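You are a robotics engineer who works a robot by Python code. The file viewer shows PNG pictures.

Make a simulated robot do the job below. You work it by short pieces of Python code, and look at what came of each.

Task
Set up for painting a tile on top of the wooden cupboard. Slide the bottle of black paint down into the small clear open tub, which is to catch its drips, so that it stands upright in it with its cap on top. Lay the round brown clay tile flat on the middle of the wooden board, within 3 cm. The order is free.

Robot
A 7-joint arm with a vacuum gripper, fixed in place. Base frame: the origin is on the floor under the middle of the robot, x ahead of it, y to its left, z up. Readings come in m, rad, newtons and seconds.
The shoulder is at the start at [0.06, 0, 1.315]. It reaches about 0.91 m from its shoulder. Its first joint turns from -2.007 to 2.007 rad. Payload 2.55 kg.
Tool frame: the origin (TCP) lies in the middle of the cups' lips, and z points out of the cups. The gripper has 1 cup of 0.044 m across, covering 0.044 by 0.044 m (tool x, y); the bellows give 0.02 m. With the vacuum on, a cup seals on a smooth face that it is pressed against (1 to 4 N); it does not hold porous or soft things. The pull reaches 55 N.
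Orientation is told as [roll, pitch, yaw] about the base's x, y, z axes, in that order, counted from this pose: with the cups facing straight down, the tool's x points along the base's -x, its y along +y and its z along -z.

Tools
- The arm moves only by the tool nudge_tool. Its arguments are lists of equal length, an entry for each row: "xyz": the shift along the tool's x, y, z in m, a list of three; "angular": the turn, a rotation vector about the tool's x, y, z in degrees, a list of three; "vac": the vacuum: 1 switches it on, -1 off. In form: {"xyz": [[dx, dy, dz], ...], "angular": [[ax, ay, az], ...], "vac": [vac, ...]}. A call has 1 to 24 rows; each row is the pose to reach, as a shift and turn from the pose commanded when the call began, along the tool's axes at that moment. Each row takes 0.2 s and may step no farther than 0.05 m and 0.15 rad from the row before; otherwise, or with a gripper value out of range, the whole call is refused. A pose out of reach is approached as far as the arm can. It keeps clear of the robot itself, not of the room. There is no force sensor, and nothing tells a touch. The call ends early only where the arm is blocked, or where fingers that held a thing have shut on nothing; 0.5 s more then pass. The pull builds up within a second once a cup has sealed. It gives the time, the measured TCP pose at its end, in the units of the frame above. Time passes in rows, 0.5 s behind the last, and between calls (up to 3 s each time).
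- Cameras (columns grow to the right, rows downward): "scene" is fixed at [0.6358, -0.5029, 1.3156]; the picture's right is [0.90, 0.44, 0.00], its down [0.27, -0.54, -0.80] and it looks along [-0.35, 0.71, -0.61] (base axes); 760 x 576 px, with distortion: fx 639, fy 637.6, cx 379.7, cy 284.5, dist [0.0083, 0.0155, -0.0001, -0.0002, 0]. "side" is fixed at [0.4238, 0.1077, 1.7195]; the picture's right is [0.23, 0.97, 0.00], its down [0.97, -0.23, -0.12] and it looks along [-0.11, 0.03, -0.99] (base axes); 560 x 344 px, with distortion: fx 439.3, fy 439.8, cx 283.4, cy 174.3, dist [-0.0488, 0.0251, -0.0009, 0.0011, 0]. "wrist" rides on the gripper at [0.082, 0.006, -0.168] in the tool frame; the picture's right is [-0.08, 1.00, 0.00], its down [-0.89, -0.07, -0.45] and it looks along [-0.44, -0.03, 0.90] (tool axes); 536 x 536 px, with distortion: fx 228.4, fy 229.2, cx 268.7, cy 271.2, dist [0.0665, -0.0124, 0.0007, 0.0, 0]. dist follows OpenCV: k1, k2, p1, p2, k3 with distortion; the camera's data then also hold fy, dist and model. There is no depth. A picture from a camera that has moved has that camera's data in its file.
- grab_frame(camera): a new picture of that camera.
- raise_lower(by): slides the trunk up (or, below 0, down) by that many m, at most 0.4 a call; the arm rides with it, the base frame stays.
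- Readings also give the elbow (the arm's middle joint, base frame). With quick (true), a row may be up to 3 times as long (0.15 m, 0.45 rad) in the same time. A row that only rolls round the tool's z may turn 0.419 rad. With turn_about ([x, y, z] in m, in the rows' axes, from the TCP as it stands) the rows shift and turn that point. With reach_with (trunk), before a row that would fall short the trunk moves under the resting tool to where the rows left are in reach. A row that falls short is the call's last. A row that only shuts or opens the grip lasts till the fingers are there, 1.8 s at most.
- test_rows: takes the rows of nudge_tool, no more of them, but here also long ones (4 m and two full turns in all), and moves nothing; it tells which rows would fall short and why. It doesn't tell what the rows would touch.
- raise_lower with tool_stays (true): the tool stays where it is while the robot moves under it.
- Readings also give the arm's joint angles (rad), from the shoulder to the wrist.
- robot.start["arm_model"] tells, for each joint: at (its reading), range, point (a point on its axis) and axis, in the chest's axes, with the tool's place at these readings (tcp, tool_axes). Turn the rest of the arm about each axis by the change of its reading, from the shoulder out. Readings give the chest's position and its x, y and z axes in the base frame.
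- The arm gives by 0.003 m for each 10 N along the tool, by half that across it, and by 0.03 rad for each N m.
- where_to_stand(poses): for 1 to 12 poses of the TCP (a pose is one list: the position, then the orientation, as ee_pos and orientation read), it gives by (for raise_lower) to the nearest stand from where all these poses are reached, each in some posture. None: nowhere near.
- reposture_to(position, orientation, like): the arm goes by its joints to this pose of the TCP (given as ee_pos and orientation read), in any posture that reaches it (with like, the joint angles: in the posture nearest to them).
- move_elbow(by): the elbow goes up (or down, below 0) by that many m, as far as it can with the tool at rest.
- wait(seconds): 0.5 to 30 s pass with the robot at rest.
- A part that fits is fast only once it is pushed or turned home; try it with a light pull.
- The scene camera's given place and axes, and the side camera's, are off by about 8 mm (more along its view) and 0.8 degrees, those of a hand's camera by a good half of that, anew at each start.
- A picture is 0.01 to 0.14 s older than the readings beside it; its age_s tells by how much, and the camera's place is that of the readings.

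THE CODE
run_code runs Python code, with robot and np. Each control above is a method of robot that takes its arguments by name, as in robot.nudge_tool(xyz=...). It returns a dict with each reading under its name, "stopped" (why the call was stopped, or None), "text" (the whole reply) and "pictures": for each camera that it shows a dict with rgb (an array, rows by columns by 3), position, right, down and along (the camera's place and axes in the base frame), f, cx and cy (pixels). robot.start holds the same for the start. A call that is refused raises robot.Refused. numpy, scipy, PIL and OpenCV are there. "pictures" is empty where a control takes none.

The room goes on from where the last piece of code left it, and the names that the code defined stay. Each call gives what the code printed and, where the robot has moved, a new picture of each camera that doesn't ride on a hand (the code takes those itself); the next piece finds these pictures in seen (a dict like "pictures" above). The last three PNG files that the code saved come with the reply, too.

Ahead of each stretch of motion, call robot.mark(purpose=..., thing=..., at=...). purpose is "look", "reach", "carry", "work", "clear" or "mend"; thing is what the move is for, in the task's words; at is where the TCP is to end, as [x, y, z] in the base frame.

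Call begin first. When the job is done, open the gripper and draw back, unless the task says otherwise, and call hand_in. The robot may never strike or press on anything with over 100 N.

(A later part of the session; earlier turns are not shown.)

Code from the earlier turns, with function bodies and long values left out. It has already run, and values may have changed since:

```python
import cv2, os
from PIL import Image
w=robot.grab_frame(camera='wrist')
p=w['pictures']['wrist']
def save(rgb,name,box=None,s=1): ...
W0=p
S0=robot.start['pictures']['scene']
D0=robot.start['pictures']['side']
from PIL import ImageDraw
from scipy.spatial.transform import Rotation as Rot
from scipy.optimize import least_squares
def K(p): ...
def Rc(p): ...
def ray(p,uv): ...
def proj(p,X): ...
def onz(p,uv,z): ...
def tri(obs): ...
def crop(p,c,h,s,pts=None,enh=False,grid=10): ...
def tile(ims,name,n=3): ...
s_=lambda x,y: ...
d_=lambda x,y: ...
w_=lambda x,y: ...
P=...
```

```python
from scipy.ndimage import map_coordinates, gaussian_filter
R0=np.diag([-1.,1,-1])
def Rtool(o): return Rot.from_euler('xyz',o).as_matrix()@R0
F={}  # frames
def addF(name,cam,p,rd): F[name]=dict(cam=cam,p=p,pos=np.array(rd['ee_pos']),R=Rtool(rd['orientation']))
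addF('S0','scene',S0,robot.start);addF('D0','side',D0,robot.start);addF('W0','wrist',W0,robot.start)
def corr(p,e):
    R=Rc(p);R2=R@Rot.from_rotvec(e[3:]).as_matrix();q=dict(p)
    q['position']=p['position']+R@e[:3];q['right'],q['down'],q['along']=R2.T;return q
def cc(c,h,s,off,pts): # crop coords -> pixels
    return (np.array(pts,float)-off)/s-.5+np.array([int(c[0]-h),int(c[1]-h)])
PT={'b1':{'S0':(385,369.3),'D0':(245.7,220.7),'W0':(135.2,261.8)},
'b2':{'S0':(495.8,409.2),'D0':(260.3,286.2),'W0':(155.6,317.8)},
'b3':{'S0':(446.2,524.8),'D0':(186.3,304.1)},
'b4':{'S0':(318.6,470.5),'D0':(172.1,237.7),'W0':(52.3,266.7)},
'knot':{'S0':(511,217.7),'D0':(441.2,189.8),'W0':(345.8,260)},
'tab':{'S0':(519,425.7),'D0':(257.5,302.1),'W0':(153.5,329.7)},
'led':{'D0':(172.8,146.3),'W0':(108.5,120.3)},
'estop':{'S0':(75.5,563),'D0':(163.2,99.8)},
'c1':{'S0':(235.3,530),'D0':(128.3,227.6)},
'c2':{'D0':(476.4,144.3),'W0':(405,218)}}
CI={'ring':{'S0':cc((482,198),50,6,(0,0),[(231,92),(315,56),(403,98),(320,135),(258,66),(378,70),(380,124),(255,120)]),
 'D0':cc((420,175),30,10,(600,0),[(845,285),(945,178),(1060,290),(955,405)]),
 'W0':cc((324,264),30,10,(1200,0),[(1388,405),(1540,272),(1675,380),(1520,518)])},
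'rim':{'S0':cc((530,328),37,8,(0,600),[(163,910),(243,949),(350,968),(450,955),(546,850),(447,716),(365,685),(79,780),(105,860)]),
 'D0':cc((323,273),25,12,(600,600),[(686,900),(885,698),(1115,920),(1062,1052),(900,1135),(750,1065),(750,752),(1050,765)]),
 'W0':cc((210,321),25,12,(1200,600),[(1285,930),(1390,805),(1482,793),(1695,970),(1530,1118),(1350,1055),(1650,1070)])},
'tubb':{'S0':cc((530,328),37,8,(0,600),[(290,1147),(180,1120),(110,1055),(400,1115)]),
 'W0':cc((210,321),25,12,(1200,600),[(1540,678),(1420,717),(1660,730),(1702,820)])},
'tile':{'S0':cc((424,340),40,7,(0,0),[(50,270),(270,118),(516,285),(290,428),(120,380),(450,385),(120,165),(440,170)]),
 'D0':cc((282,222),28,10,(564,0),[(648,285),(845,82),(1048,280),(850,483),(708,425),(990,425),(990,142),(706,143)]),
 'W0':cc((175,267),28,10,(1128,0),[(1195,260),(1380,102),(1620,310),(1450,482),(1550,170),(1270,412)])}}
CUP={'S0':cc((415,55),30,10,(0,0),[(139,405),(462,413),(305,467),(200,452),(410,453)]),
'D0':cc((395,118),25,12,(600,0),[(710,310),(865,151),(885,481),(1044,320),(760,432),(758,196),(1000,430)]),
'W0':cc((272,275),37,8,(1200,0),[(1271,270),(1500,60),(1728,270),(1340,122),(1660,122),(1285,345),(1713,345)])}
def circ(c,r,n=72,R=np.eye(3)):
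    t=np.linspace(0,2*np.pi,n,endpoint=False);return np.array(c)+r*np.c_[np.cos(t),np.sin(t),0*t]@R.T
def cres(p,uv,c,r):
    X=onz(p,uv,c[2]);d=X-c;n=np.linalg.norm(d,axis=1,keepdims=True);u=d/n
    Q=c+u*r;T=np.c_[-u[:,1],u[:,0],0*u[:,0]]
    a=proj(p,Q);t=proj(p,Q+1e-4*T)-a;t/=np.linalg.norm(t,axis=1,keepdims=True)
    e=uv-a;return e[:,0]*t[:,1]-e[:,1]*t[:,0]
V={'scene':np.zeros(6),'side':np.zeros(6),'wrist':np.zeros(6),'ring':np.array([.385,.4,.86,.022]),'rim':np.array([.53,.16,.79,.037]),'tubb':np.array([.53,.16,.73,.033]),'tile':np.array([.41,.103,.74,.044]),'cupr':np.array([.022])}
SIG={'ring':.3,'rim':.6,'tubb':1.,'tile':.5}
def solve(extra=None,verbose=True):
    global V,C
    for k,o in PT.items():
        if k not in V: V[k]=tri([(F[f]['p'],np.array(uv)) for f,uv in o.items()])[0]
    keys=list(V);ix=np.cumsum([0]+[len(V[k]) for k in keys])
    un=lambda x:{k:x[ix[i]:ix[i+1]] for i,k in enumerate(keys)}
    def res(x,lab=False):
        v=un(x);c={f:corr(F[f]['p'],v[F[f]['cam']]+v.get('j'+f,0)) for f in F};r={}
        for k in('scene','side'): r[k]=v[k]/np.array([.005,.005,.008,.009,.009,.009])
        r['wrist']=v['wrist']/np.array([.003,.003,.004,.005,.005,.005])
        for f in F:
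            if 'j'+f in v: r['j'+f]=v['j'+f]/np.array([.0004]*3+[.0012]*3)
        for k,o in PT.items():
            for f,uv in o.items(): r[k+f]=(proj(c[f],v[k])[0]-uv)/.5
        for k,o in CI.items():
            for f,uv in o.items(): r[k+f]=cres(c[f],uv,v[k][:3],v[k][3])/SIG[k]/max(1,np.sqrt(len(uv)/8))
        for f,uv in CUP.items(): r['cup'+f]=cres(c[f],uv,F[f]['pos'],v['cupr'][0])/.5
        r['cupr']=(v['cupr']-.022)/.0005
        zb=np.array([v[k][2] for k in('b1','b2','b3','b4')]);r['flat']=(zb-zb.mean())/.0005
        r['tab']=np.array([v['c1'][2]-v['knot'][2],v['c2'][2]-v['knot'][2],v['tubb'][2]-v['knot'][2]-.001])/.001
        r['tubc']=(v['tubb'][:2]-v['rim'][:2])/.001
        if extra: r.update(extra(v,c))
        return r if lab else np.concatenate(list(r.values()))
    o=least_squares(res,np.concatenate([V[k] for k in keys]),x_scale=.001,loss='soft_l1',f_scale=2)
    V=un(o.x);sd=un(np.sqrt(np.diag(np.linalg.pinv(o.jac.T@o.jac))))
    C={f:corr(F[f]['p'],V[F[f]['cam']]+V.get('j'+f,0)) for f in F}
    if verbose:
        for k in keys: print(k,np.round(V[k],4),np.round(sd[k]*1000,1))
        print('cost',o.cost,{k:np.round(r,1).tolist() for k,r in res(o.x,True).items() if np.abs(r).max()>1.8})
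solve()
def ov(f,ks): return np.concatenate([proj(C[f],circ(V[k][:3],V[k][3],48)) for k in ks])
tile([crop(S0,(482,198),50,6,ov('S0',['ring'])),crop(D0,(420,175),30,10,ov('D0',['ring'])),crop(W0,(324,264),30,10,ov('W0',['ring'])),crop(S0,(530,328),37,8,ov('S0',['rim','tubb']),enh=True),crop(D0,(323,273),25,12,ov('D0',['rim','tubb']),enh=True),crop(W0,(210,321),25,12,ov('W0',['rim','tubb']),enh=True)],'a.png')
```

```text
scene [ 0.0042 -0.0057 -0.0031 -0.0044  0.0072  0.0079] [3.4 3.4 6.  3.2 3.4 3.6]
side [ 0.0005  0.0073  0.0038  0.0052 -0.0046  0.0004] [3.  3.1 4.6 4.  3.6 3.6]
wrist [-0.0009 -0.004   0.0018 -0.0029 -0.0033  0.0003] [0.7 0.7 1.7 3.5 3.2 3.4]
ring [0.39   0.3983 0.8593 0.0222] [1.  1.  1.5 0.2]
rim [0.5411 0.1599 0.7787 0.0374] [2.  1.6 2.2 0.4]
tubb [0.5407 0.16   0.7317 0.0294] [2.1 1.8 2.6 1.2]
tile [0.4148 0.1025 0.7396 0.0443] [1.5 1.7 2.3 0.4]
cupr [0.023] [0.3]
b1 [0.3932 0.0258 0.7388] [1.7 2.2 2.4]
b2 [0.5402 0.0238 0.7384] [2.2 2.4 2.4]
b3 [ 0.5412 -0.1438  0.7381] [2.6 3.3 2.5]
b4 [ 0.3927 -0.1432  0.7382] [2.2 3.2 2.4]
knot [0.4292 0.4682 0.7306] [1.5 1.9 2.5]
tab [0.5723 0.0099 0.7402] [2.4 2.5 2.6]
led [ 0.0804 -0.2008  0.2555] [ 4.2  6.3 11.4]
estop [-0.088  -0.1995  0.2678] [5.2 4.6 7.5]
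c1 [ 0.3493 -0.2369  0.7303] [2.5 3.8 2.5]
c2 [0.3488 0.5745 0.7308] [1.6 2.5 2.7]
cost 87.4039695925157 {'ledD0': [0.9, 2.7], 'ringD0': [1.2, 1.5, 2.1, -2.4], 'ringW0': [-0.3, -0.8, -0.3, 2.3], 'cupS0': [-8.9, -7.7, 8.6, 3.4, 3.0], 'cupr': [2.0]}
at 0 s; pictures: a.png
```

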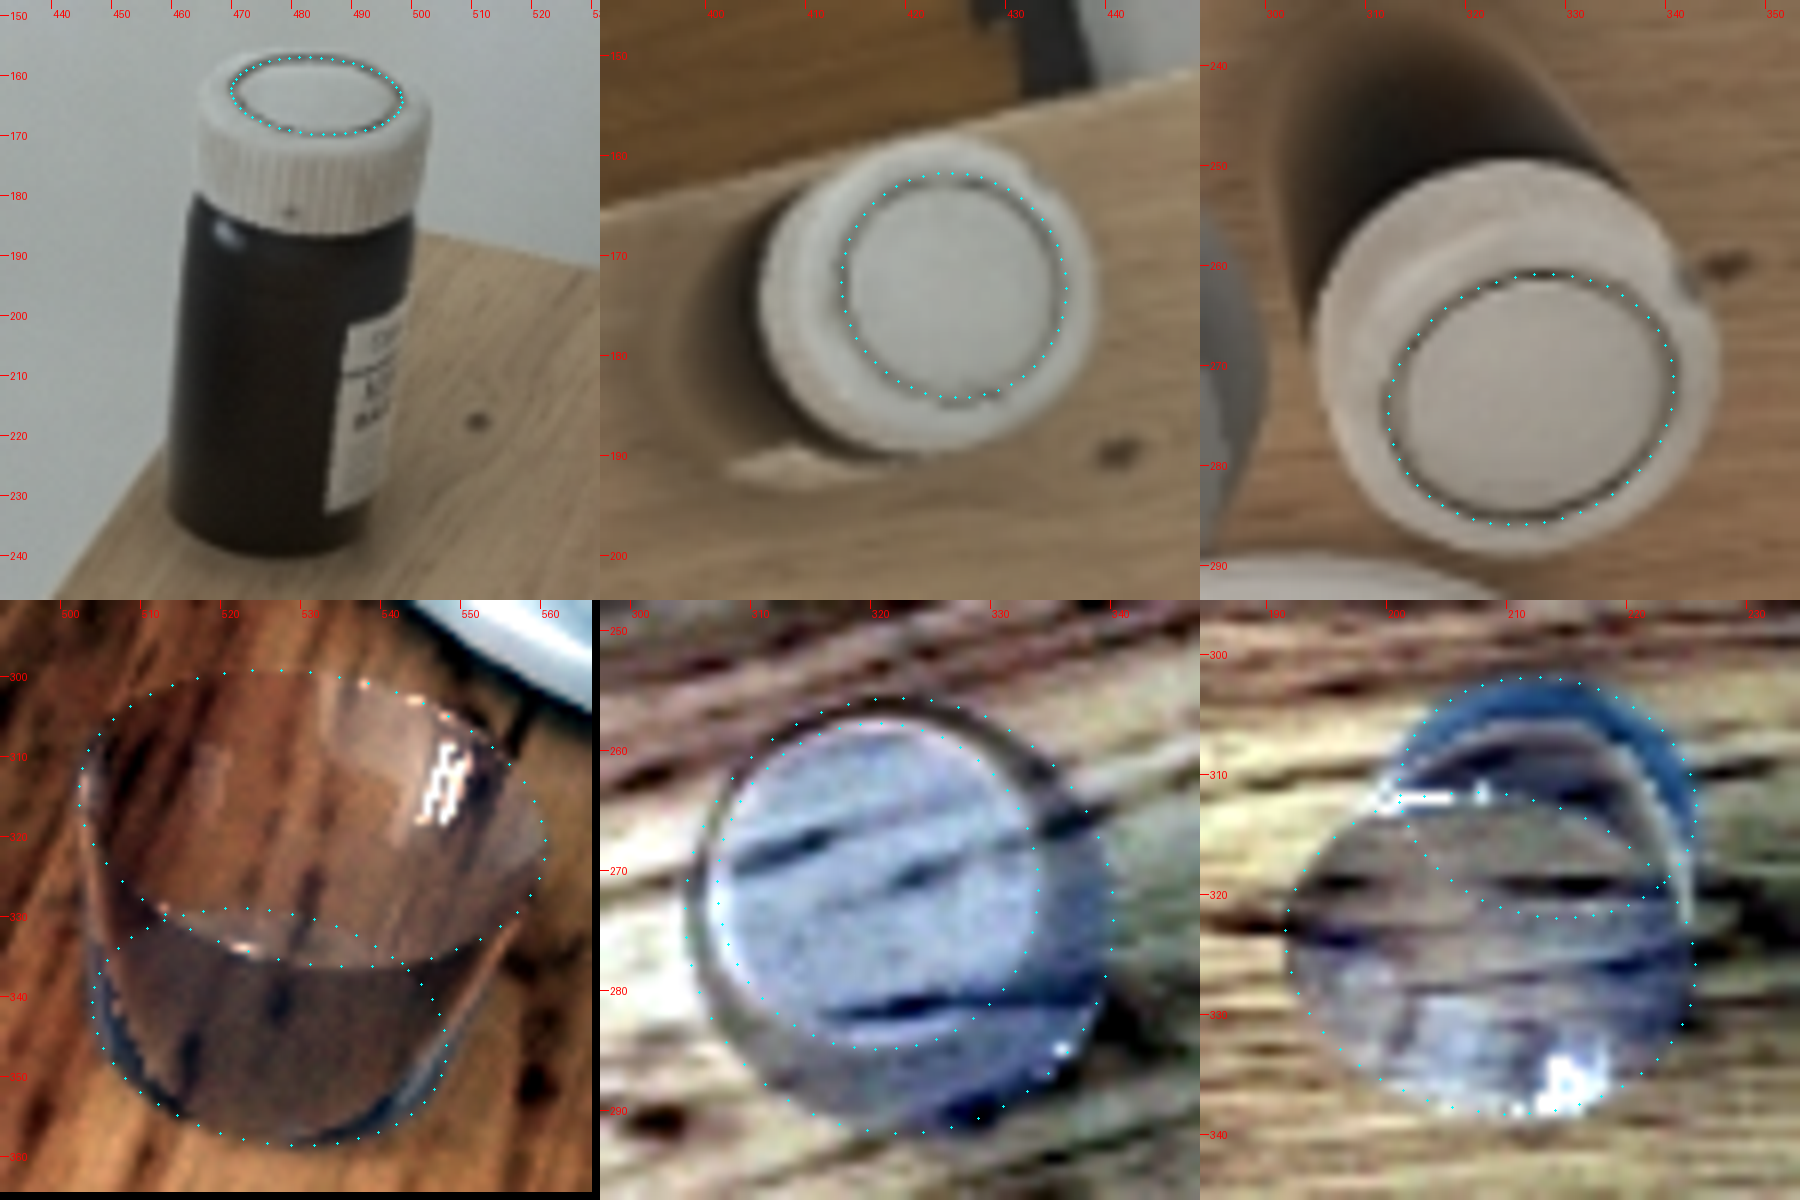

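```python
print(proj(S0,F['S0']['pos']),proj(C['S0'],F['S0']['pos']))
def ex0(v,c): return {'cc':(proj(c['S0'],F['S0']['pos'])[0]-[414.5,65.5])/.1}
solve(ex0,False);solve()
def cupov(f): return proj(C[f],circ(F[f]['pos'],V['cupr'][0],48))
tile([crop(S0,(415,55),30,10,cupov('S0')),crop(D0,(395,118),25,12,cupov('D0')),crop(W0,(272,275),37,8,cupov('W0'))],'b.png')
c=V['ring'][:3];zt=V['knot'][2]
def bov(f,c,r=.029): return np.concatenate([proj(C[f],circ([c[0],c[1],z],rr,48)) for z,rr in[(c[2]-.126,r),(c[2]-.04,r),(c[2]-.005,.0295)]])
tile([crop(S0,(482,198),50,6,bov('S0',c)),crop(D0,(420,175),30,10,bov('D0',c)),crop(W0,(324,264),30,10,bov('W0',c))],'a.png')
```

```text
[[424.39556883  70.95751554]] [[414.95482235  72.53405826]]
scene [ 0.0014  0.0014 -0.0038 -0.0075  0.0123  0.0043] [3.2 3.  6.  3.  3.3 3.3]
side [ 0.0006  0.0016  0.0052 -0.0037 -0.0045  0.0016] [2.8 2.7 4.6 3.5 3.4 3.5]
wrist [-0.0015 -0.0034  0.0071  0.0033  0.0002 -0.0018] [0.6 0.7 1.6 3.2 3.  3.3]
ring [0.3926 0.4003 0.8486 0.0224] [0.9 1.  1.3 0.2]
rim [0.5449 0.1599 0.7681 0.0378] [1.9 1.6 1.9 0.4]
tubb [0.5445 0.16   0.7197 0.0292] [2.1 1.7 2.5 1.2]
tile [0.4177 0.1016 0.7285 0.0446] [1.5 1.7 2.1 0.4]
cupr [0.0226] [0.2]
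b1 [0.396  0.0241 0.728 ] [1.7 2.2 2.2]
b2 [0.544  0.0224 0.7276] [2.2 2.3 2.2]
b3 [ 0.5448 -0.1468  0.7274] [2.6 3.3 2.2]
b4 [ 0.3954 -0.1461  0.7274] [2.1 3.2 2.2]
knot [0.4325 0.4715 0.7185] [1.5 1.9 2.3]
tab [0.5763 0.0086 0.7292] [2.4 2.5 2.3]
led [ 0.0798 -0.2048  0.2409] [ 3.9  5.8 10.4]
estop [-0.085  -0.2024  0.2516] [5.  4.6 7.4]
c1 [ 0.3513 -0.2403  0.7186] [2.4 3.8 2.4]
c2 [0.3506 0.5794 0.7186] [1.5 2.5 2.5]
cost 20.506913986453178 {'ringD0': [2.0, -0.3, 1.1, -0.5]}
at 0 s; pictures: b.png, a.png
```

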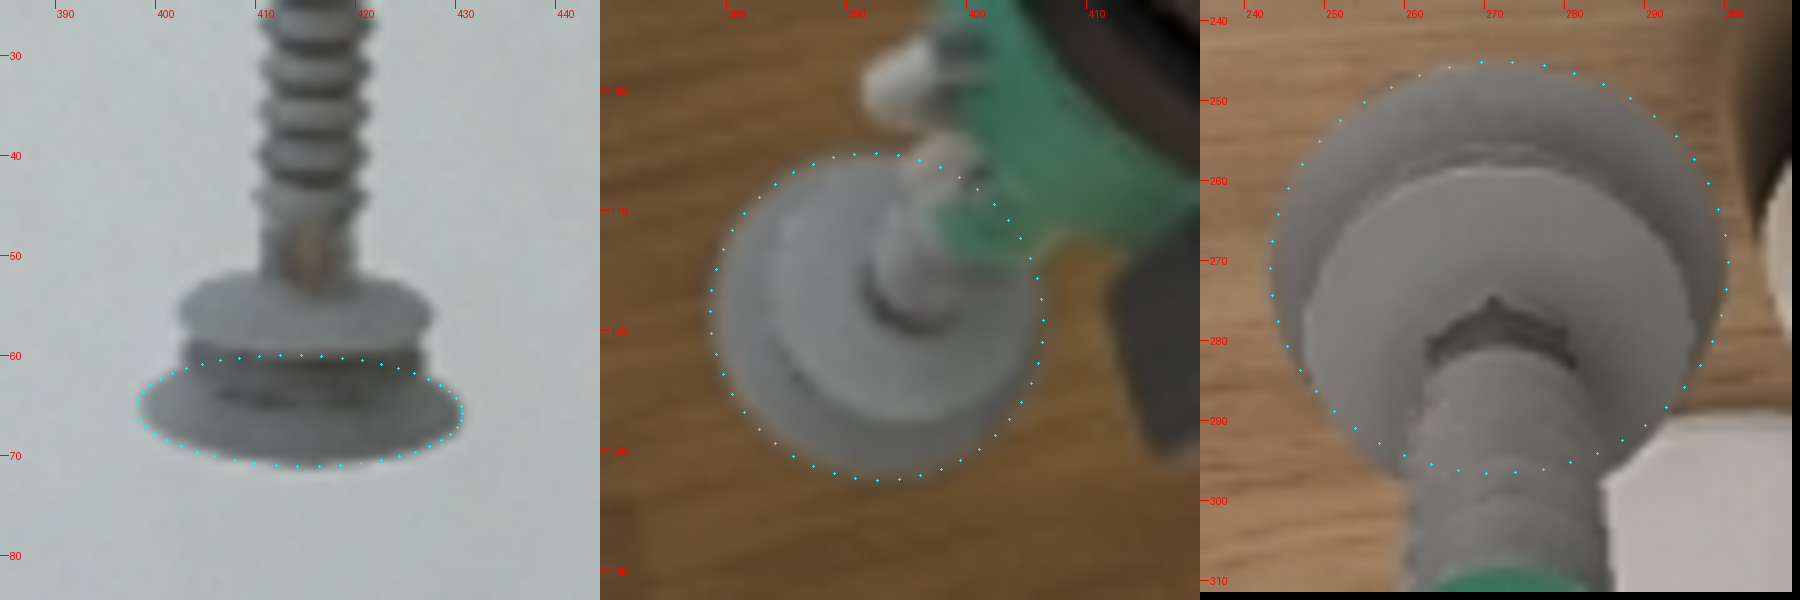

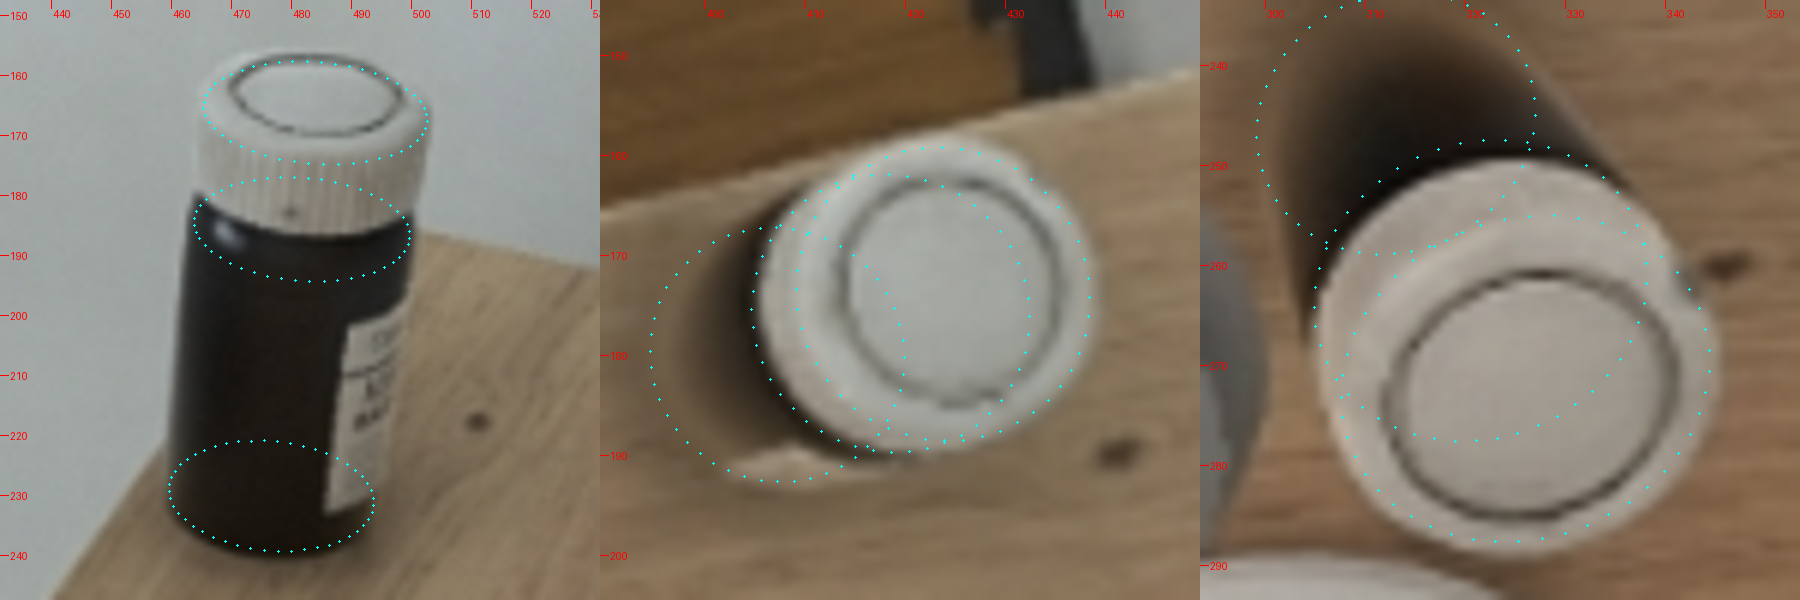

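```python
print('hub',tri([(C['S0'],np.array([622,132])),(C['D0'],np.array([418.5,297]))]))
# fan rim circle fit
so=np.array([(533,110),(545,60),(590,20),(640,9),(700,25),(745,70),(756,120),(735,175),(690,207),(630,215),(570,190),(540,150)],float)
do=np.array([d_(1140,535),d_(1200,585),d_(1255,700),d_(1295,850),d_(1315,980)])
def fr(x):
    R=Rot.from_euler('xz',[np.pi/2+x[4],x[5]]).as_matrix();Q=circ(x[:3],x[3],1500,R)
    return np.concatenate([np.linalg.norm(proj(C[f],Q)[None]-o[:,None],axis=2).min(1) for f,o in(('S0',so),('D0',do),('W0',np.array([w_(597,698),w_(620,760),w_(634,860)])))])
o=least_squares(fr,[.62,.38,.97,.16,0,0],diff_step=1e-3,x_scale=[.01]*4+[.1,.1]);print(o.x,np.round(o.fun,1))
Q=circ(o.x[:3],o.x[3],100,Rot.from_euler('xz',[np.pi/2+o.x[4],o.x[5]]).as_matrix());print(Q[Q[:,0].argmin()])
for z in (1.12,1.16,1.2,1.24): print(z,onz(C['D0'],[d_(1065,203),d_(1185,160),d_(1095,195)],z)[:,:2]-F['S0']['pos'][:2])
print(robot.where_to_stand(poses=[[.393,.4,.845,0,0,0],[.393,.4,.93,0,0,0],[.545,.16,.93,0,0,0],[.545,.16,.845,0,0,0],[.418,.102,.725,0,0,0],[.47,-.062,.735,0,0,0]])['text'])
save(D0['rgb'],'d.png',(350,0,560,344),4)
```

```text
hub (array([0.59051534, 0.29113768, 0.98474267]), [array([ 0., -0.]), array([-0., -0.])])
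[ 0.59761334  0.33335969  0.9828719   0.13603316  0.04533089 -0.14151634] [1.1 2.1 1.7 0.2 1.7 0.9 0.5 1.5 0.1 0.3 0.3 0.5 1.4 0.5 0.3 0.4 0.9 0.7
 1.5 0.6]
[0.46294007 0.35254641 0.9828719 ]
1.12 [[ 0.04151323 -0.00418305]
 [ 0.03658631  0.04057893]
 [ 0.04121766  0.00670293]]
1.16 [[ 0.04709796 -0.0179673 ]
 [ 0.04250276  0.02378098]
 [ 0.0468223  -0.00781425]]
1.2 [[ 0.05268269 -0.03175155]
 [ 0.04841921  0.00698303]
 [ 0.05242693 -0.02233142]]
1.24 [[ 0.05826743 -0.0455358 ]
 [ 0.05433566 -0.00981493]
 [ 0.05803156 -0.0368486 ]]
by: -0.1
at 0 s; pictures: scene, side, d.png
```

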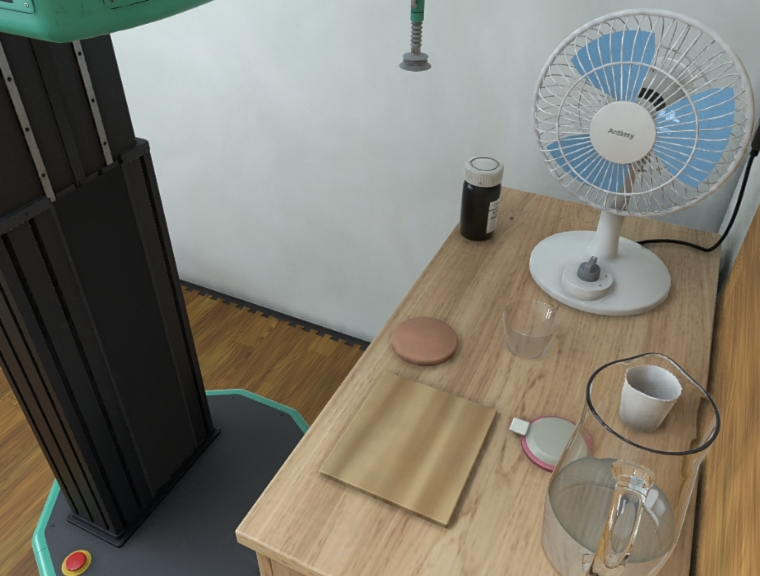

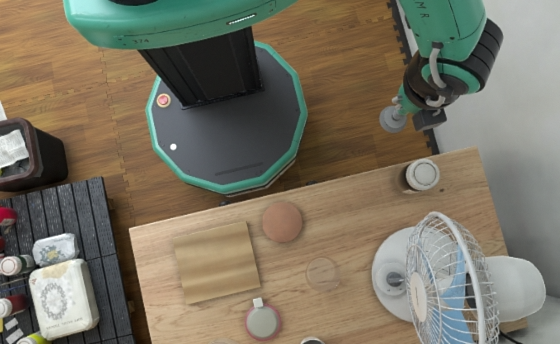

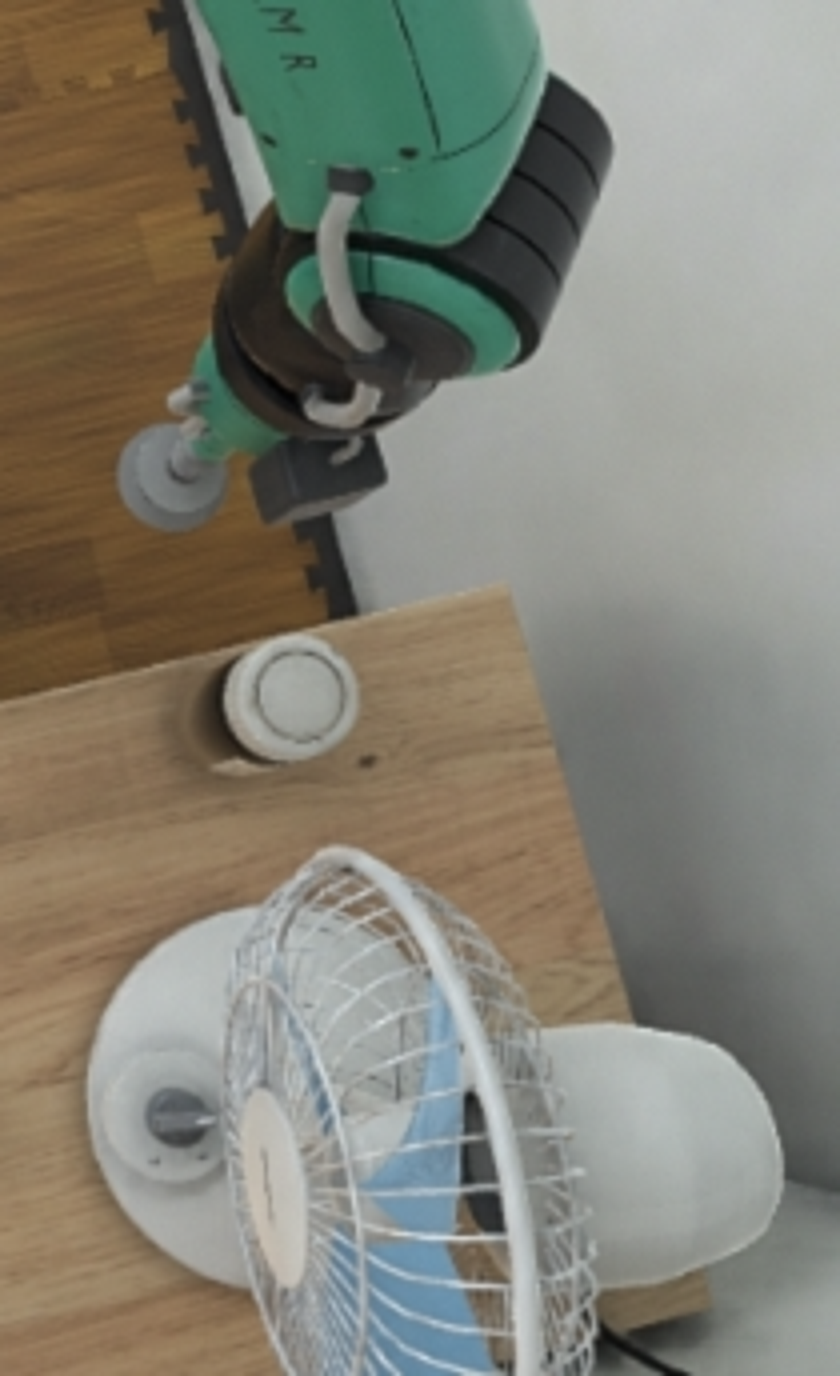

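```python
cmdP=np.array(robot.start['ee_pos']);cmdR=Rtool(robot.start['orientation'])
def rows(Ps,Rs=None):
    xyz=[(cmdR.T@(np.array(p)-cmdP)).tolist() for p in Ps]
    if Rs is None: Rs=[cmdR]*len(Ps)
    ang=[np.degrees(Rot.from_matrix(cmdR.T@R).as_rotvec()).tolist() for R in Rs]
    return xyz,ang
Ps=[[.393,.4,.875],[.393,.4,.84],[.385,.39,.92],[.375,.28,.92],[.545,.16,.92],[.545,.16,.84],[.545,.16,.89],[.418,.102,.87],[.418,.102,.72],[.418,.102,.77],[.47,-.062,.77],[.47,-.062,.73],[.43,-.06,.9]]
x,a=rows(Ps);print(robot.test_rows(xyz=x,angular=a,vac=[-1]*len(x))['text'])
for p in Ps: print(p,robot.where_to_stand(poses=[list(p)+[0,0,0]])['text'])
```

```text
every row is in reach
[0.393, 0.4, 0.875] by: -0.1
[0.393, 0.4, 0.84] by: -0.2
[0.385, 0.39, 0.92] by: -0.1
[0.375, 0.28, 0.92] by: 0.0
[0.545, 0.16, 0.92] by: -0.1
[0.545, 0.16, 0.84] by: -0.2
[0.545, 0.16, 0.89] by: -0.1
[0.418, 0.102, 0.87] by: 0.0
[0.418, 0.102, 0.72] by: 0.0
[0.418, 0.102, 0.77] by: 0.0
[0.47, -0.062, 0.77] by: 0.0
[0.47, -0.062, 0.73] by: -0.1
[0.43, -0.06, 0.9] by: 0.0
at 0 s; pictures: scene, side
```

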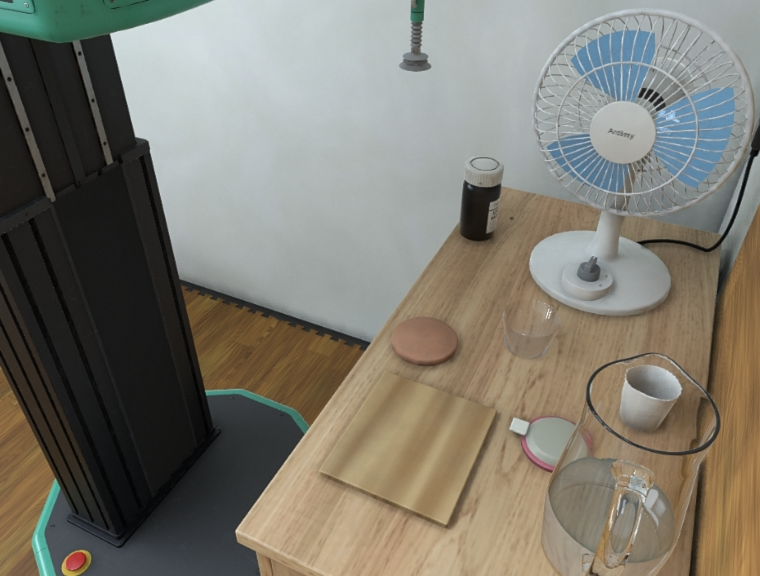

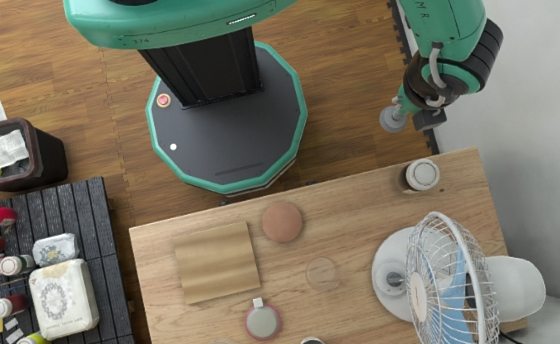

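```python
from scipy.interpolate import BSpline
def path(ctrl,vmax=.035,nmin=2):
    c=np.array([cmdP]+[np.array(p,float) for p in ctrl]);k=min(2,len(c)-1)
    t=np.r_[[0]*k,np.linspace(0,1,len(c)-k+1),[1]*k];Q=BSpline(t,c,k)(np.linspace(0,1,400))
    s=np.r_[0,np.cumsum(np.linalg.norm(np.diff(Q,axis=0),axis=1))]
    n=min(24,max(nmin,int(np.ceil(1.5*s[-1]/vmax))));u=np.arange(1,n+1)/n;u=u*u*(3-2*u)*s[-1]
    return np.stack([np.interp(u,s,Q[:,i]) for i in range(3)],1)
def go(Ps,vac,Rend=None):
    global cmdP,cmdR,last
    Rs=None
    if Rend is not None:
        rv=Rot.from_matrix(cmdR.T@Rend).as_rotvec();n=len(Ps);Rs=[cmdR@Rot.from_rotvec(rv*(i+1)/n).as_matrix() for i in range(n)]
    x,a=rows(Ps,Rs)
    last=robot.nudge_tool(xyz=x,angular=a,vac=[vac]*len(x) if np.isscalar(vac) else list(vac))
    cmdP=np.array(Ps[-1],float)
    if Rend is not None: cmdR=Rend
    print(last['text']);print('cmd',np.round(cmdP,4),'err',np.round(np.array(last['ee_pos'])-cmdP,4))
    return last
def snap(i):
    for l,cam in(('S','scene'),('D','side'),('W','wrist')):
        p=robot.grab_frame(camera=cam)['pictures'][cam];addF(l+str(i),cam,p,last);C[l+str(i)]=corr(p,V[cam])
cap=V['ring'][:3].copy()
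robot.mark(purpose='reach',thing='bottle of black paint',at=cap.tolist())
go(path([cap+[-.01,0,.085],cap+[0,0,.028]]),-1,R0)
snap(1)
def show(i,X,ks,hs=(50,35,50),name='a.png',enh=False,cup=True):
    ims=[]
    for l,h in zip('SDW',hs):
        f=l+str(i);pts=[np.zeros((0,2))]+([ov(f,ks)] if ks else [])+([cupov(f)] if cup else [])
        c=np.round(proj(C[f],X)[0]);print(f,c,h,700//(2*h))
        ims.append(crop(C[f],c,h,700//(2*h),np.concatenate(pts),enh=enh))
    tile(ims,name)
show(1,cap+[0,0,.014],['ring']);save(C['W1']['rgb'],'w.png',s=2)
```

```text
time_s: 2.9
ee_pos: [0.3922, 0.3982, 0.8792]
orientation: [-0.001, 0.002, -0.001]
joint angles: [-0.874, 0.983, 0.525, 0.953, 0.002, 0.681, 0.873]
elbow: [0.2474, 0.2207, 1.3802]
joints allow a turn about the tool's z of: [2.094, -3.84]
trunk travel left (down, up): [-0.867, 0.123]
chest position: [0.001, 0.0042, 1.3155]
chest axes: [[1.0, 0.0, -0.0007], [0.0, 1.0, -0.0028], [0.0007, 0.0028, 1.0]]
cmd [0.3926 0.4003 0.8766] err [-0.0004 -0.0021  0.0026]
S1 [485. 155.] 50 7
D1 [427. 173.] 35 10
W1 [273. 267.] 50 7
at 3 s; pictures: scene, side, w.png
```

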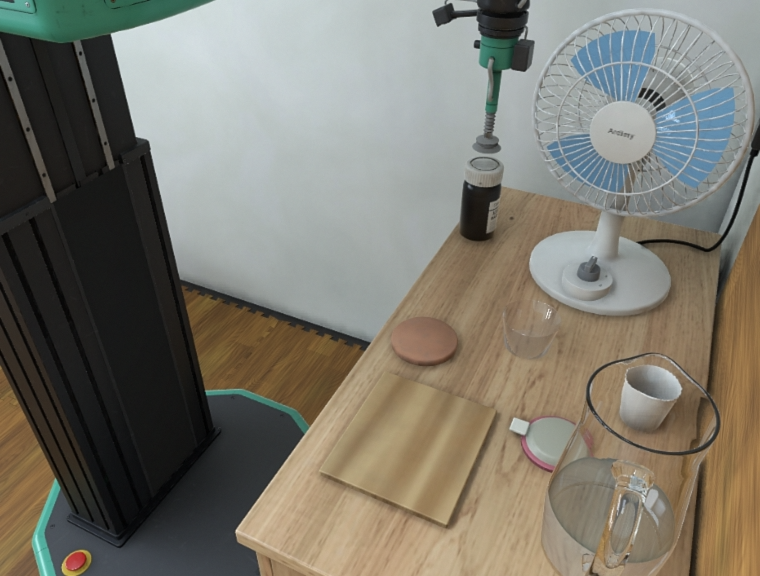

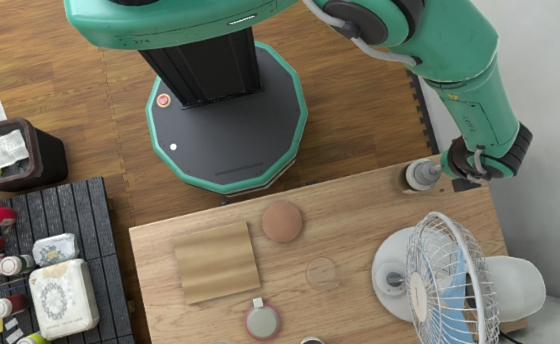

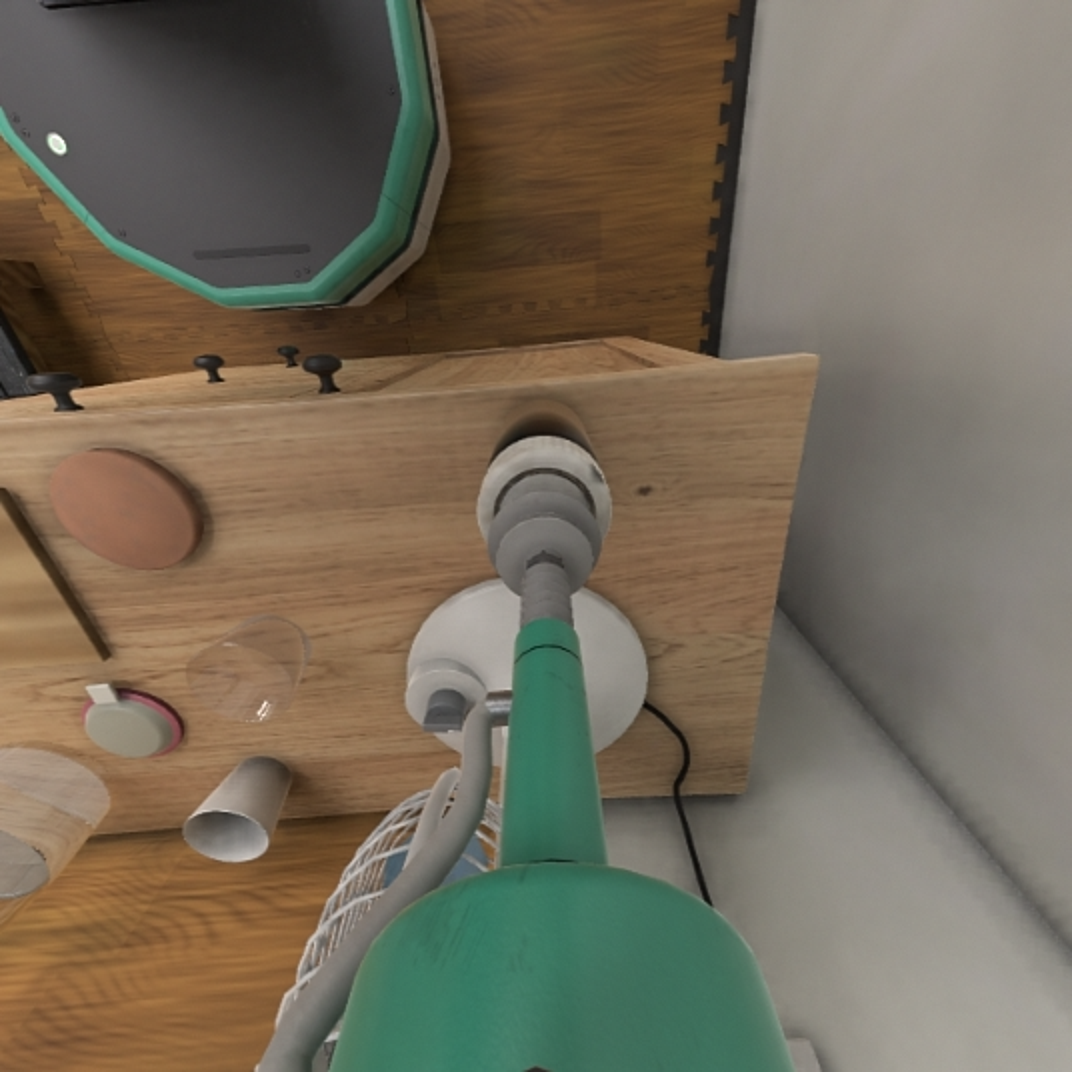

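View /workdir/runs/start0/a.png

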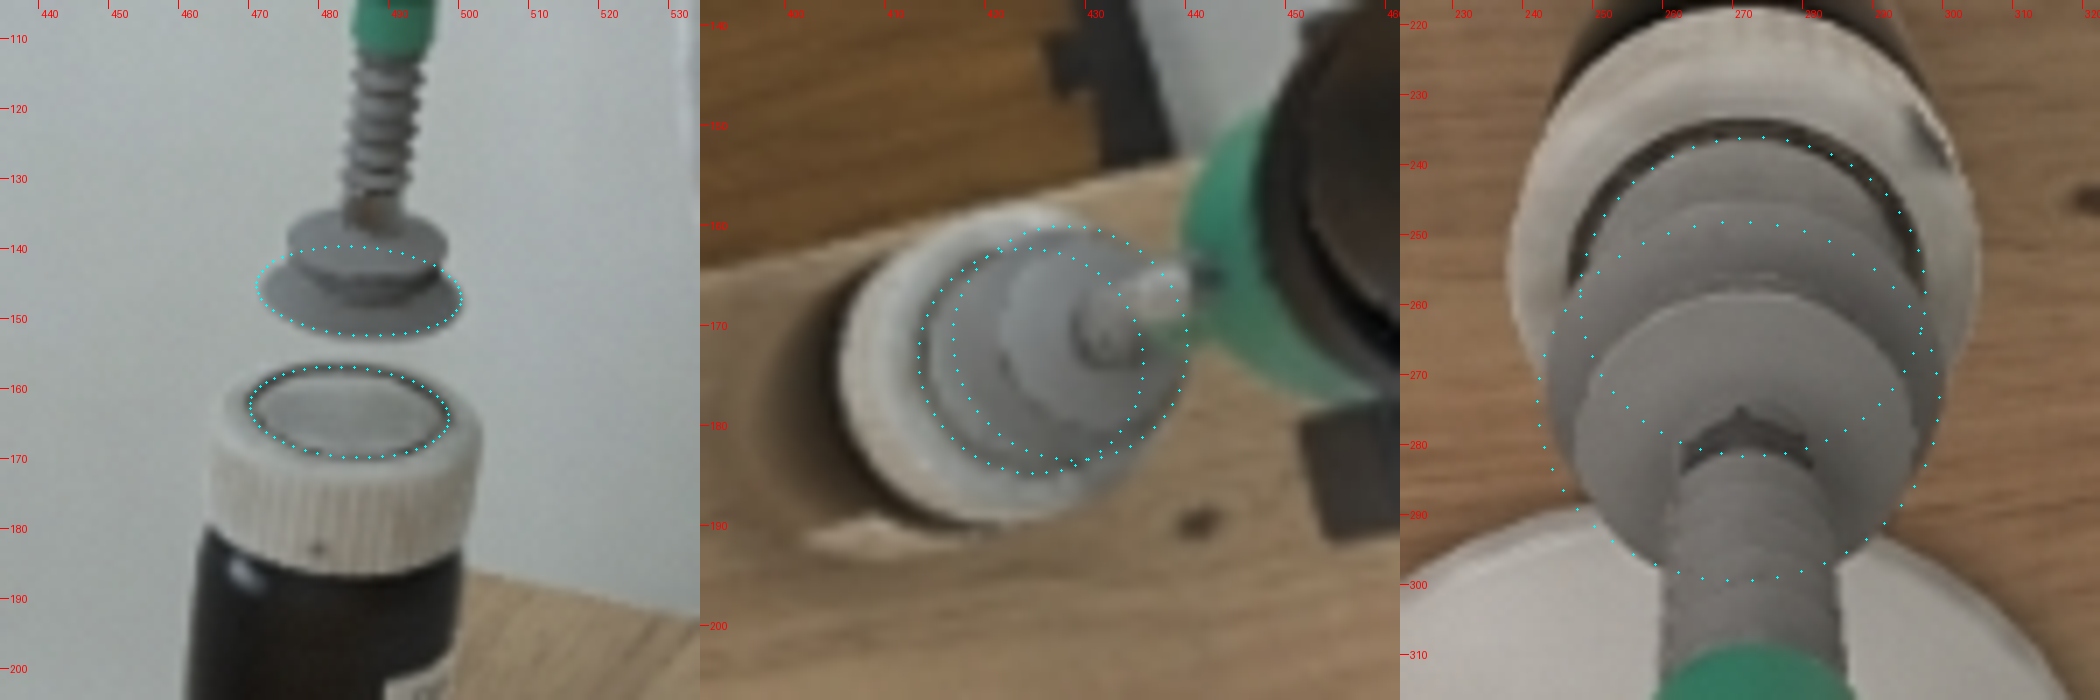

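```python
def ptview(f,ks,name='p.png'):
    ims=[]
    for k in ks:
        u=proj(C[f],V[k][:3]);c=np.round(u[0]);print(k,np.round(u[0],1));ims.append(crop(C[f],c,15,12,u))
    tile(ims,name,4)
ptview('W1',['b2','knot','tab','led','c2'])
tile([crop(C['W1'],(124,334),40,10,ov('W1',['rim','tubb']),enh=True),crop(C['W1'],(63,254),44,9,ov('W1',['tile']))],'q.png')
```

```text
b2 [ 51.  330.7]
knot [321.5 246.1]
tab [ 51.1 346.8]
led [28.7 71.7]
c2 [409.5 178.4]
at 3 s; pictures: p.png, q.png
```

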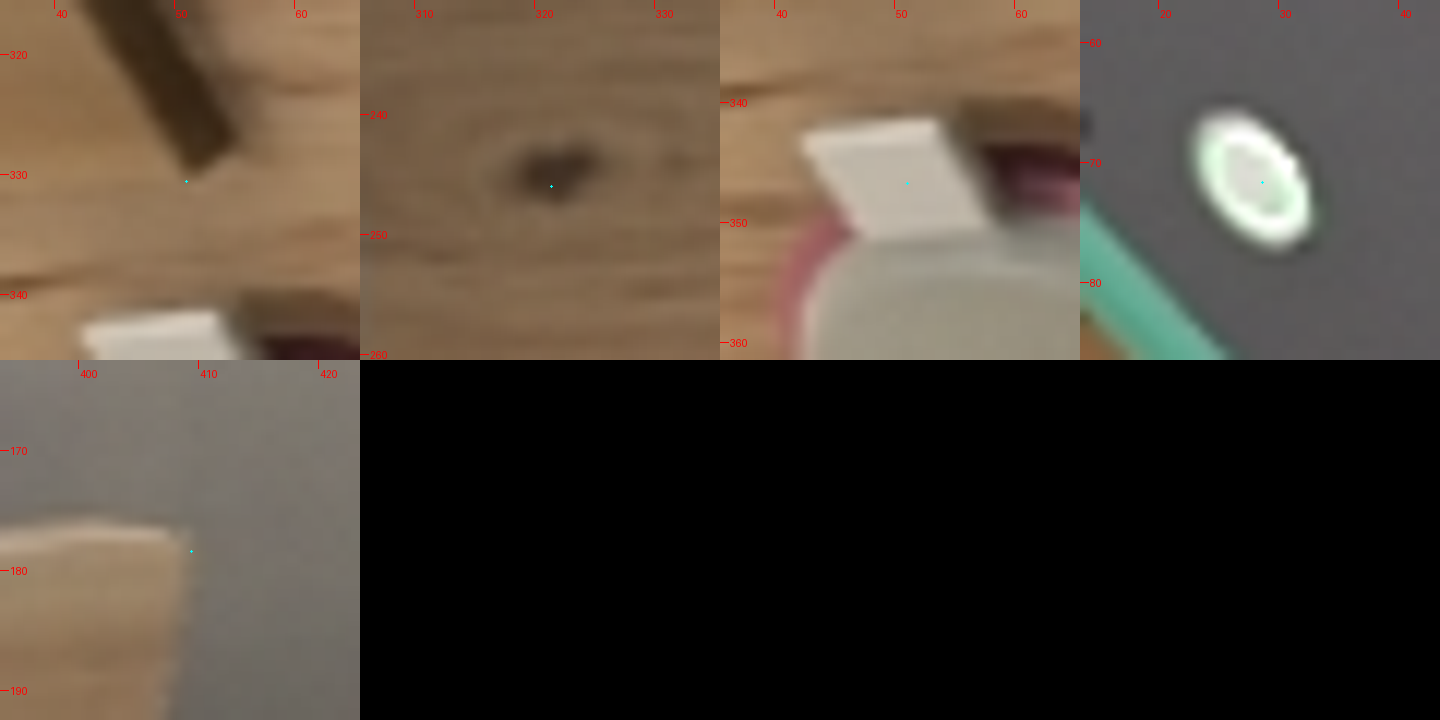

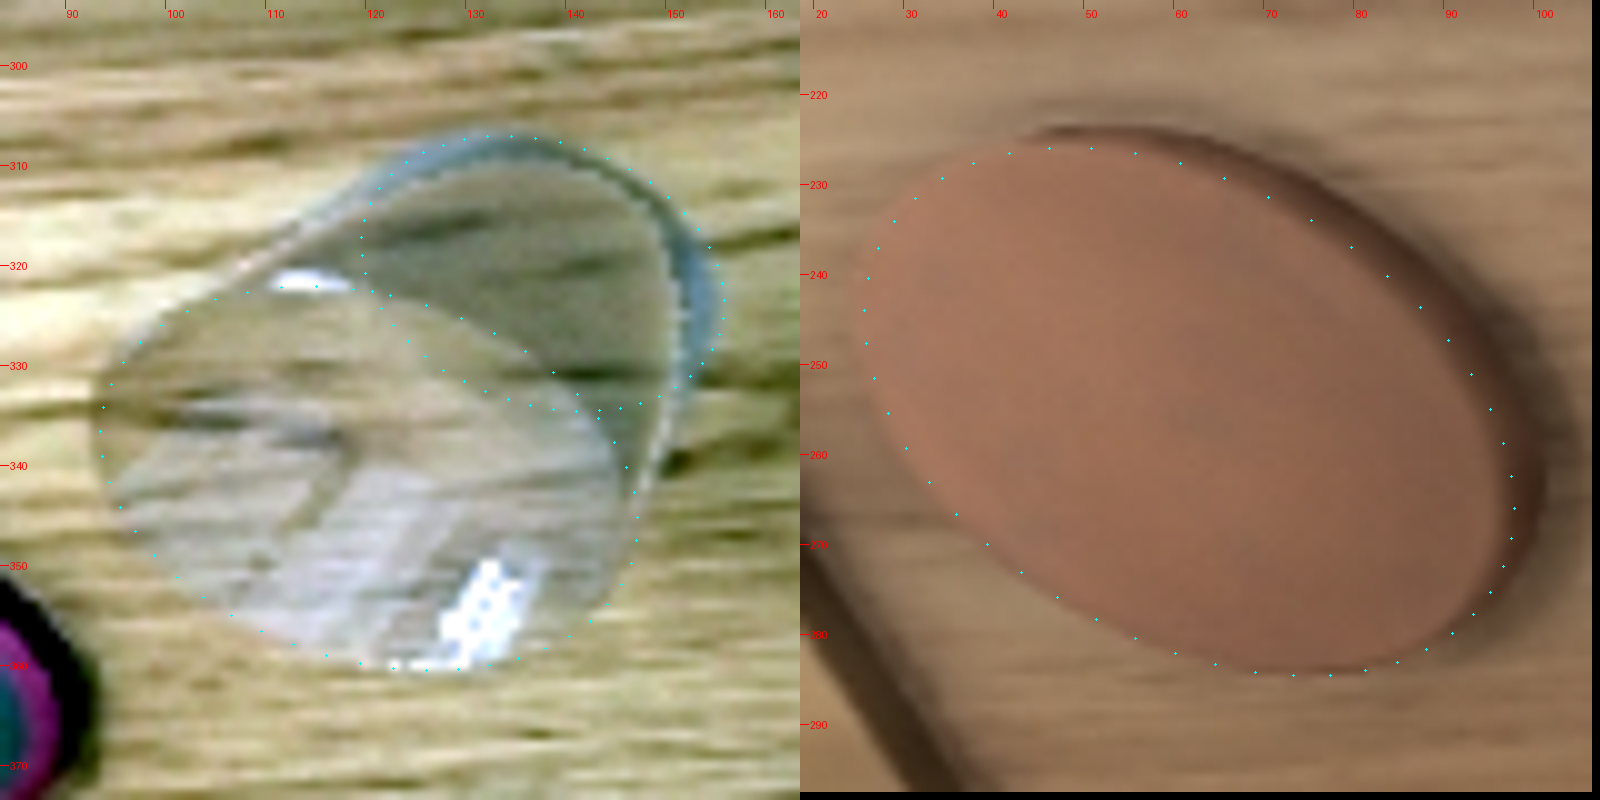

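```python
am=robot.start['arm_model']
def fk(rd):
    T=np.eye(4)
    for q,q0,p,a in zip(rd['joint angles'],am['at'],am['point'],am['axis']):
        a=np.array(a)/np.linalg.norm(a);R=Rot.from_rotvec(a*(q-q0)).as_matrix();M=np.eye(4);M[:3,:3]=R;M[:3,3]=p-R@p;T=T@M
    A=np.array(rd['chest axes']).T
    return np.array(rd['chest position'])+A@(T[:3,:3]@am['tcp']+T[:3,3])
for f in('W0','W1'):
    p=F[f]['p'];print(p['position'],p['right'],p['down'],p['along'],F[f]['pos'],F[f]['R'].T@(p['position']-F[f]['pos']))
print(fk(robot.start),fk(last))
for i in range(2):
    g=robot.grab_frame(camera='wrist');print({k:v for k,v in g.items() if k!='pictures'},g['pictures']['wrist']['position'],g['pictures']['wrist']['along'])
```

```text
[0.2194 0.3226 1.1856] [ 8.160e-02  9.966e-01 -4.000e-04] [ 0.8921 -0.0729  0.446 ] [ 0.4445 -0.0368 -0.8951] [0.3004 0.317  1.0157] [ 0.08100556  0.00534909 -0.16990543]
[0.3095 0.4048 1.0476] [ 0.0804  0.9967 -0.0011] [ 0.8922 -0.0715  0.4459] [ 0.4445 -0.0368 -0.895 ] [0.3922 0.3982 0.8792] [ 0.08304319  0.00634906 -0.16824068]
[0.29980875 0.31362827 1.01703824] [0.39138563 0.39691318 0.88018534]
{'stopped': None, 'text': 'taken', 'taken': ''} [0.3095 0.4048 1.0476] [ 0.4445 -0.0368 -0.895 ]
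{'stopped': None, 'text': 'taken', 'taken': ''} [0.3095 0.4048 1.0476] [ 0.4445 -0.0368 -0.895 ]
at 3 s; pictures: none, as the robot has not moved
```

```python
def solve(extra=None,verbose=True):
    global V,C
    for k,o in PT.items():
        if k not in V: V[k]=tri([(C[f],np.array(uv)) for f,uv in o.items()])[0]
    for f in F:
        if f[0]=='W': V.setdefault('j'+f,np.zeros(6));V.setdefault('t'+f[1:],F[f]['pos'].copy())
    keys=list(V);ix=np.cumsum([0]+[len(V[k]) for k in keys])
    un=lambda x:{k:x[ix[i]:ix[i+1]] for i,k in enumerate(keys)}
    def res(x,lab=False):
        v=un(x);c={f:corr(F[f]['p'],v[F[f]['cam']]+v.get('j'+f,0)) for f in F};r={}
        for k in('scene','side'): r[k]=v[k]/np.array([.005,.005,.008,.009,.009,.009])
        r['wrist']=v['wrist']/np.array([.003,.003,.004,.005,.005,.005])
        for f in F:
            if 'j'+f in v:
                r['j'+f]=v['j'+f]/np.array([.0007]*3+[.0012]*3);r['t'+f]=(v['t'+f[1:]]-F[f]['pos'])/.0008
        for k,o in PT.items():
            for f,uv in o.items(): r[k+f]=(proj(c[f],v[k])[0]-uv)/.5
        for k,o in CI.items():
            for f,uv in o.items(): r[k+f]=cres(c[f],uv,v[k][:3],v[k][3])/SIG[k]/max(1,np.sqrt(len(uv)/8))
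        for f,uv in CUP.items(): r['cup'+f]=cres(c[f],uv,v['t'+f[1:]],v['cupr'][0])/.4
        r['cupr']=(v['cupr']-.022)/.0005
        zb=np.array([v[k][2] for k in('b1','b2','b3','b4')]);r['flat']=(zb-zb.mean())/.0005
        r['tab']=np.array([v['c1'][2]-v['knot'][2],v['c2'][2]-v['knot'][2],v['tubb'][2]-v['knot'][2]-.002])/.001
        r['tubc']=(v['tubb'][:2]-v['rim'][:2])/.001
        if extra: r.update(extra(v,c))
        return r if lab else np.concatenate(list(r.values()))
    o=least_squares(res,np.concatenate([V[k] for k in keys]),x_scale=.001,loss='soft_l1',f_scale=2,max_nfev=15)
    V=un(o.x);sd=un(np.sqrt(np.diag(np.linalg.pinv(o.jac.T@o.jac))))
    C={f:corr(F[f]['p'],V[F[f]['cam']]+V.get('j'+f,0)) for f in F}
    if verbose:
        for k in keys: print(k,np.round(V[k],4),np.round(sd[k]*1000,1))
        print('cost',o.cost,{k:np.round(r,1).tolist() for k,r in res(o.x,True).items() if np.abs(r).max()>1.8})
def cupov(f): return proj(C[f],circ(V.get('t'+f[1:],F[f]['pos']),V['cupr'][0],48))
for k,uv in dict(b2=(51.4,330.6),knot=(321.6,244.8),tab=(50.5,346.6),led=(27.9,71.5),c2=(409.1,177.5)).items(): PT[k]['W1']=uv
CUP['W1']=CUP['W0']
CUP['S1']=cc((485,155),50,7,(0,0),[(258,287),(464,300),(365,339),(290,322),(435,330)])
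CI['ring']['W1']=cc((273,267),50,7,(1400,0),[(1573,275),(1605,193),(1670,142),(1750,126),(1830,145),(1890,195),(1922,275)])
CI['rim']['W1']=cc((124,334),40,10,(0,0),[(91,420),(140,335),(310,281),(460,315),(580,395),(634,510),(590,620),(425,670),(290,643),(150,555)])
CI['tubb']['W1']=cc((124,334),40,10,(0,0),[(420,150),(500,131),(610,157),(690,222),(722,300)])
CI['tile']['W1']=cc((63,254),44,9,(800,0),[(858,300),(935,175),(1085,140),(1270,190),(1440,320),(1508,500),(1450,630),(1300,674),(1100,620),(930,490)])
solve()
```

```text
scene [ 0.0021  0.0005 -0.0013 -0.007   0.0116  0.0045] [3.  2.7 4.  2.7 3.  3. ]
side [ 0.0015  0.0017  0.0078 -0.0034 -0.0051  0.0018] [2.4 2.4 3.3 3.  2.7 3.3]
wrist [-0.0017 -0.0021  0.0078  0.0039 -0.0005 -0.0005] [0.9 0.9 1.2 2.8 2.4 3.1]
ring [0.3924 0.3991 0.85   0.0224] [0.7 0.7 0.8 0.2]
rim [0.544  0.1599 0.7697 0.0377] [1.4 1.3 1.2 0.3]
tubb [0.5436 0.1601 0.722  0.0295] [1.5 1.4 1.6 1. ]
tile [0.4173 0.1021 0.7299 0.0446] [1.3 1.3 1.2 0.2]
cupr [0.0225] [0.1]
b1 [0.3956 0.0249 0.7293] [1.6 1.7 1.5]
b2 [0.5433 0.0235 0.7288] [1.7 1.7 1.4]
b3 [ 0.544  -0.1453  0.7288] [2.2 2.3 1.5]
b4 [ 0.3951 -0.1448  0.7288] [2.  2.2 1.5]
knot [0.4319 0.4706 0.72  ] [1.1 1.2 1.5]
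tab [0.5753 0.0092 0.7309] [1.8 1.8 1.5]
led [ 0.0805 -0.2029  0.2456] [3.3 4.2 6.1]
estop [-0.0838 -0.201   0.2552] [4.3 3.5 5.5]
c1 [ 0.3511 -0.2386  0.7201] [2.4 2.6 1.6]
c2 [0.3511 0.5776 0.7201] [1.2 1.7 1.7]
jW0 [-0.0001 -0.0006  0.0001  0.      0.0001 -0.0006] [0.6 0.6 0.6 1.  1.  1. ]
t0 [0.3007 0.3166 1.0163] [0.6 0.6 0.7]
jW1 [-0.      0.0005  0.      0.0002 -0.0002  0.0006] [0.6 0.6 0.6 1.1 1.  1. ]
t1 [0.3919 0.3987 0.8789] [0.6 0.7 0.7]
cost 27.11866258738722 {'wrist': [-0.6, -0.7, 1.9, 0.8, -0.1, -0.1], 'ringD0': [2.6, -0.1, 0.8, -0.5]}
at 3 s; pictures: none, as the robot has not moved
```

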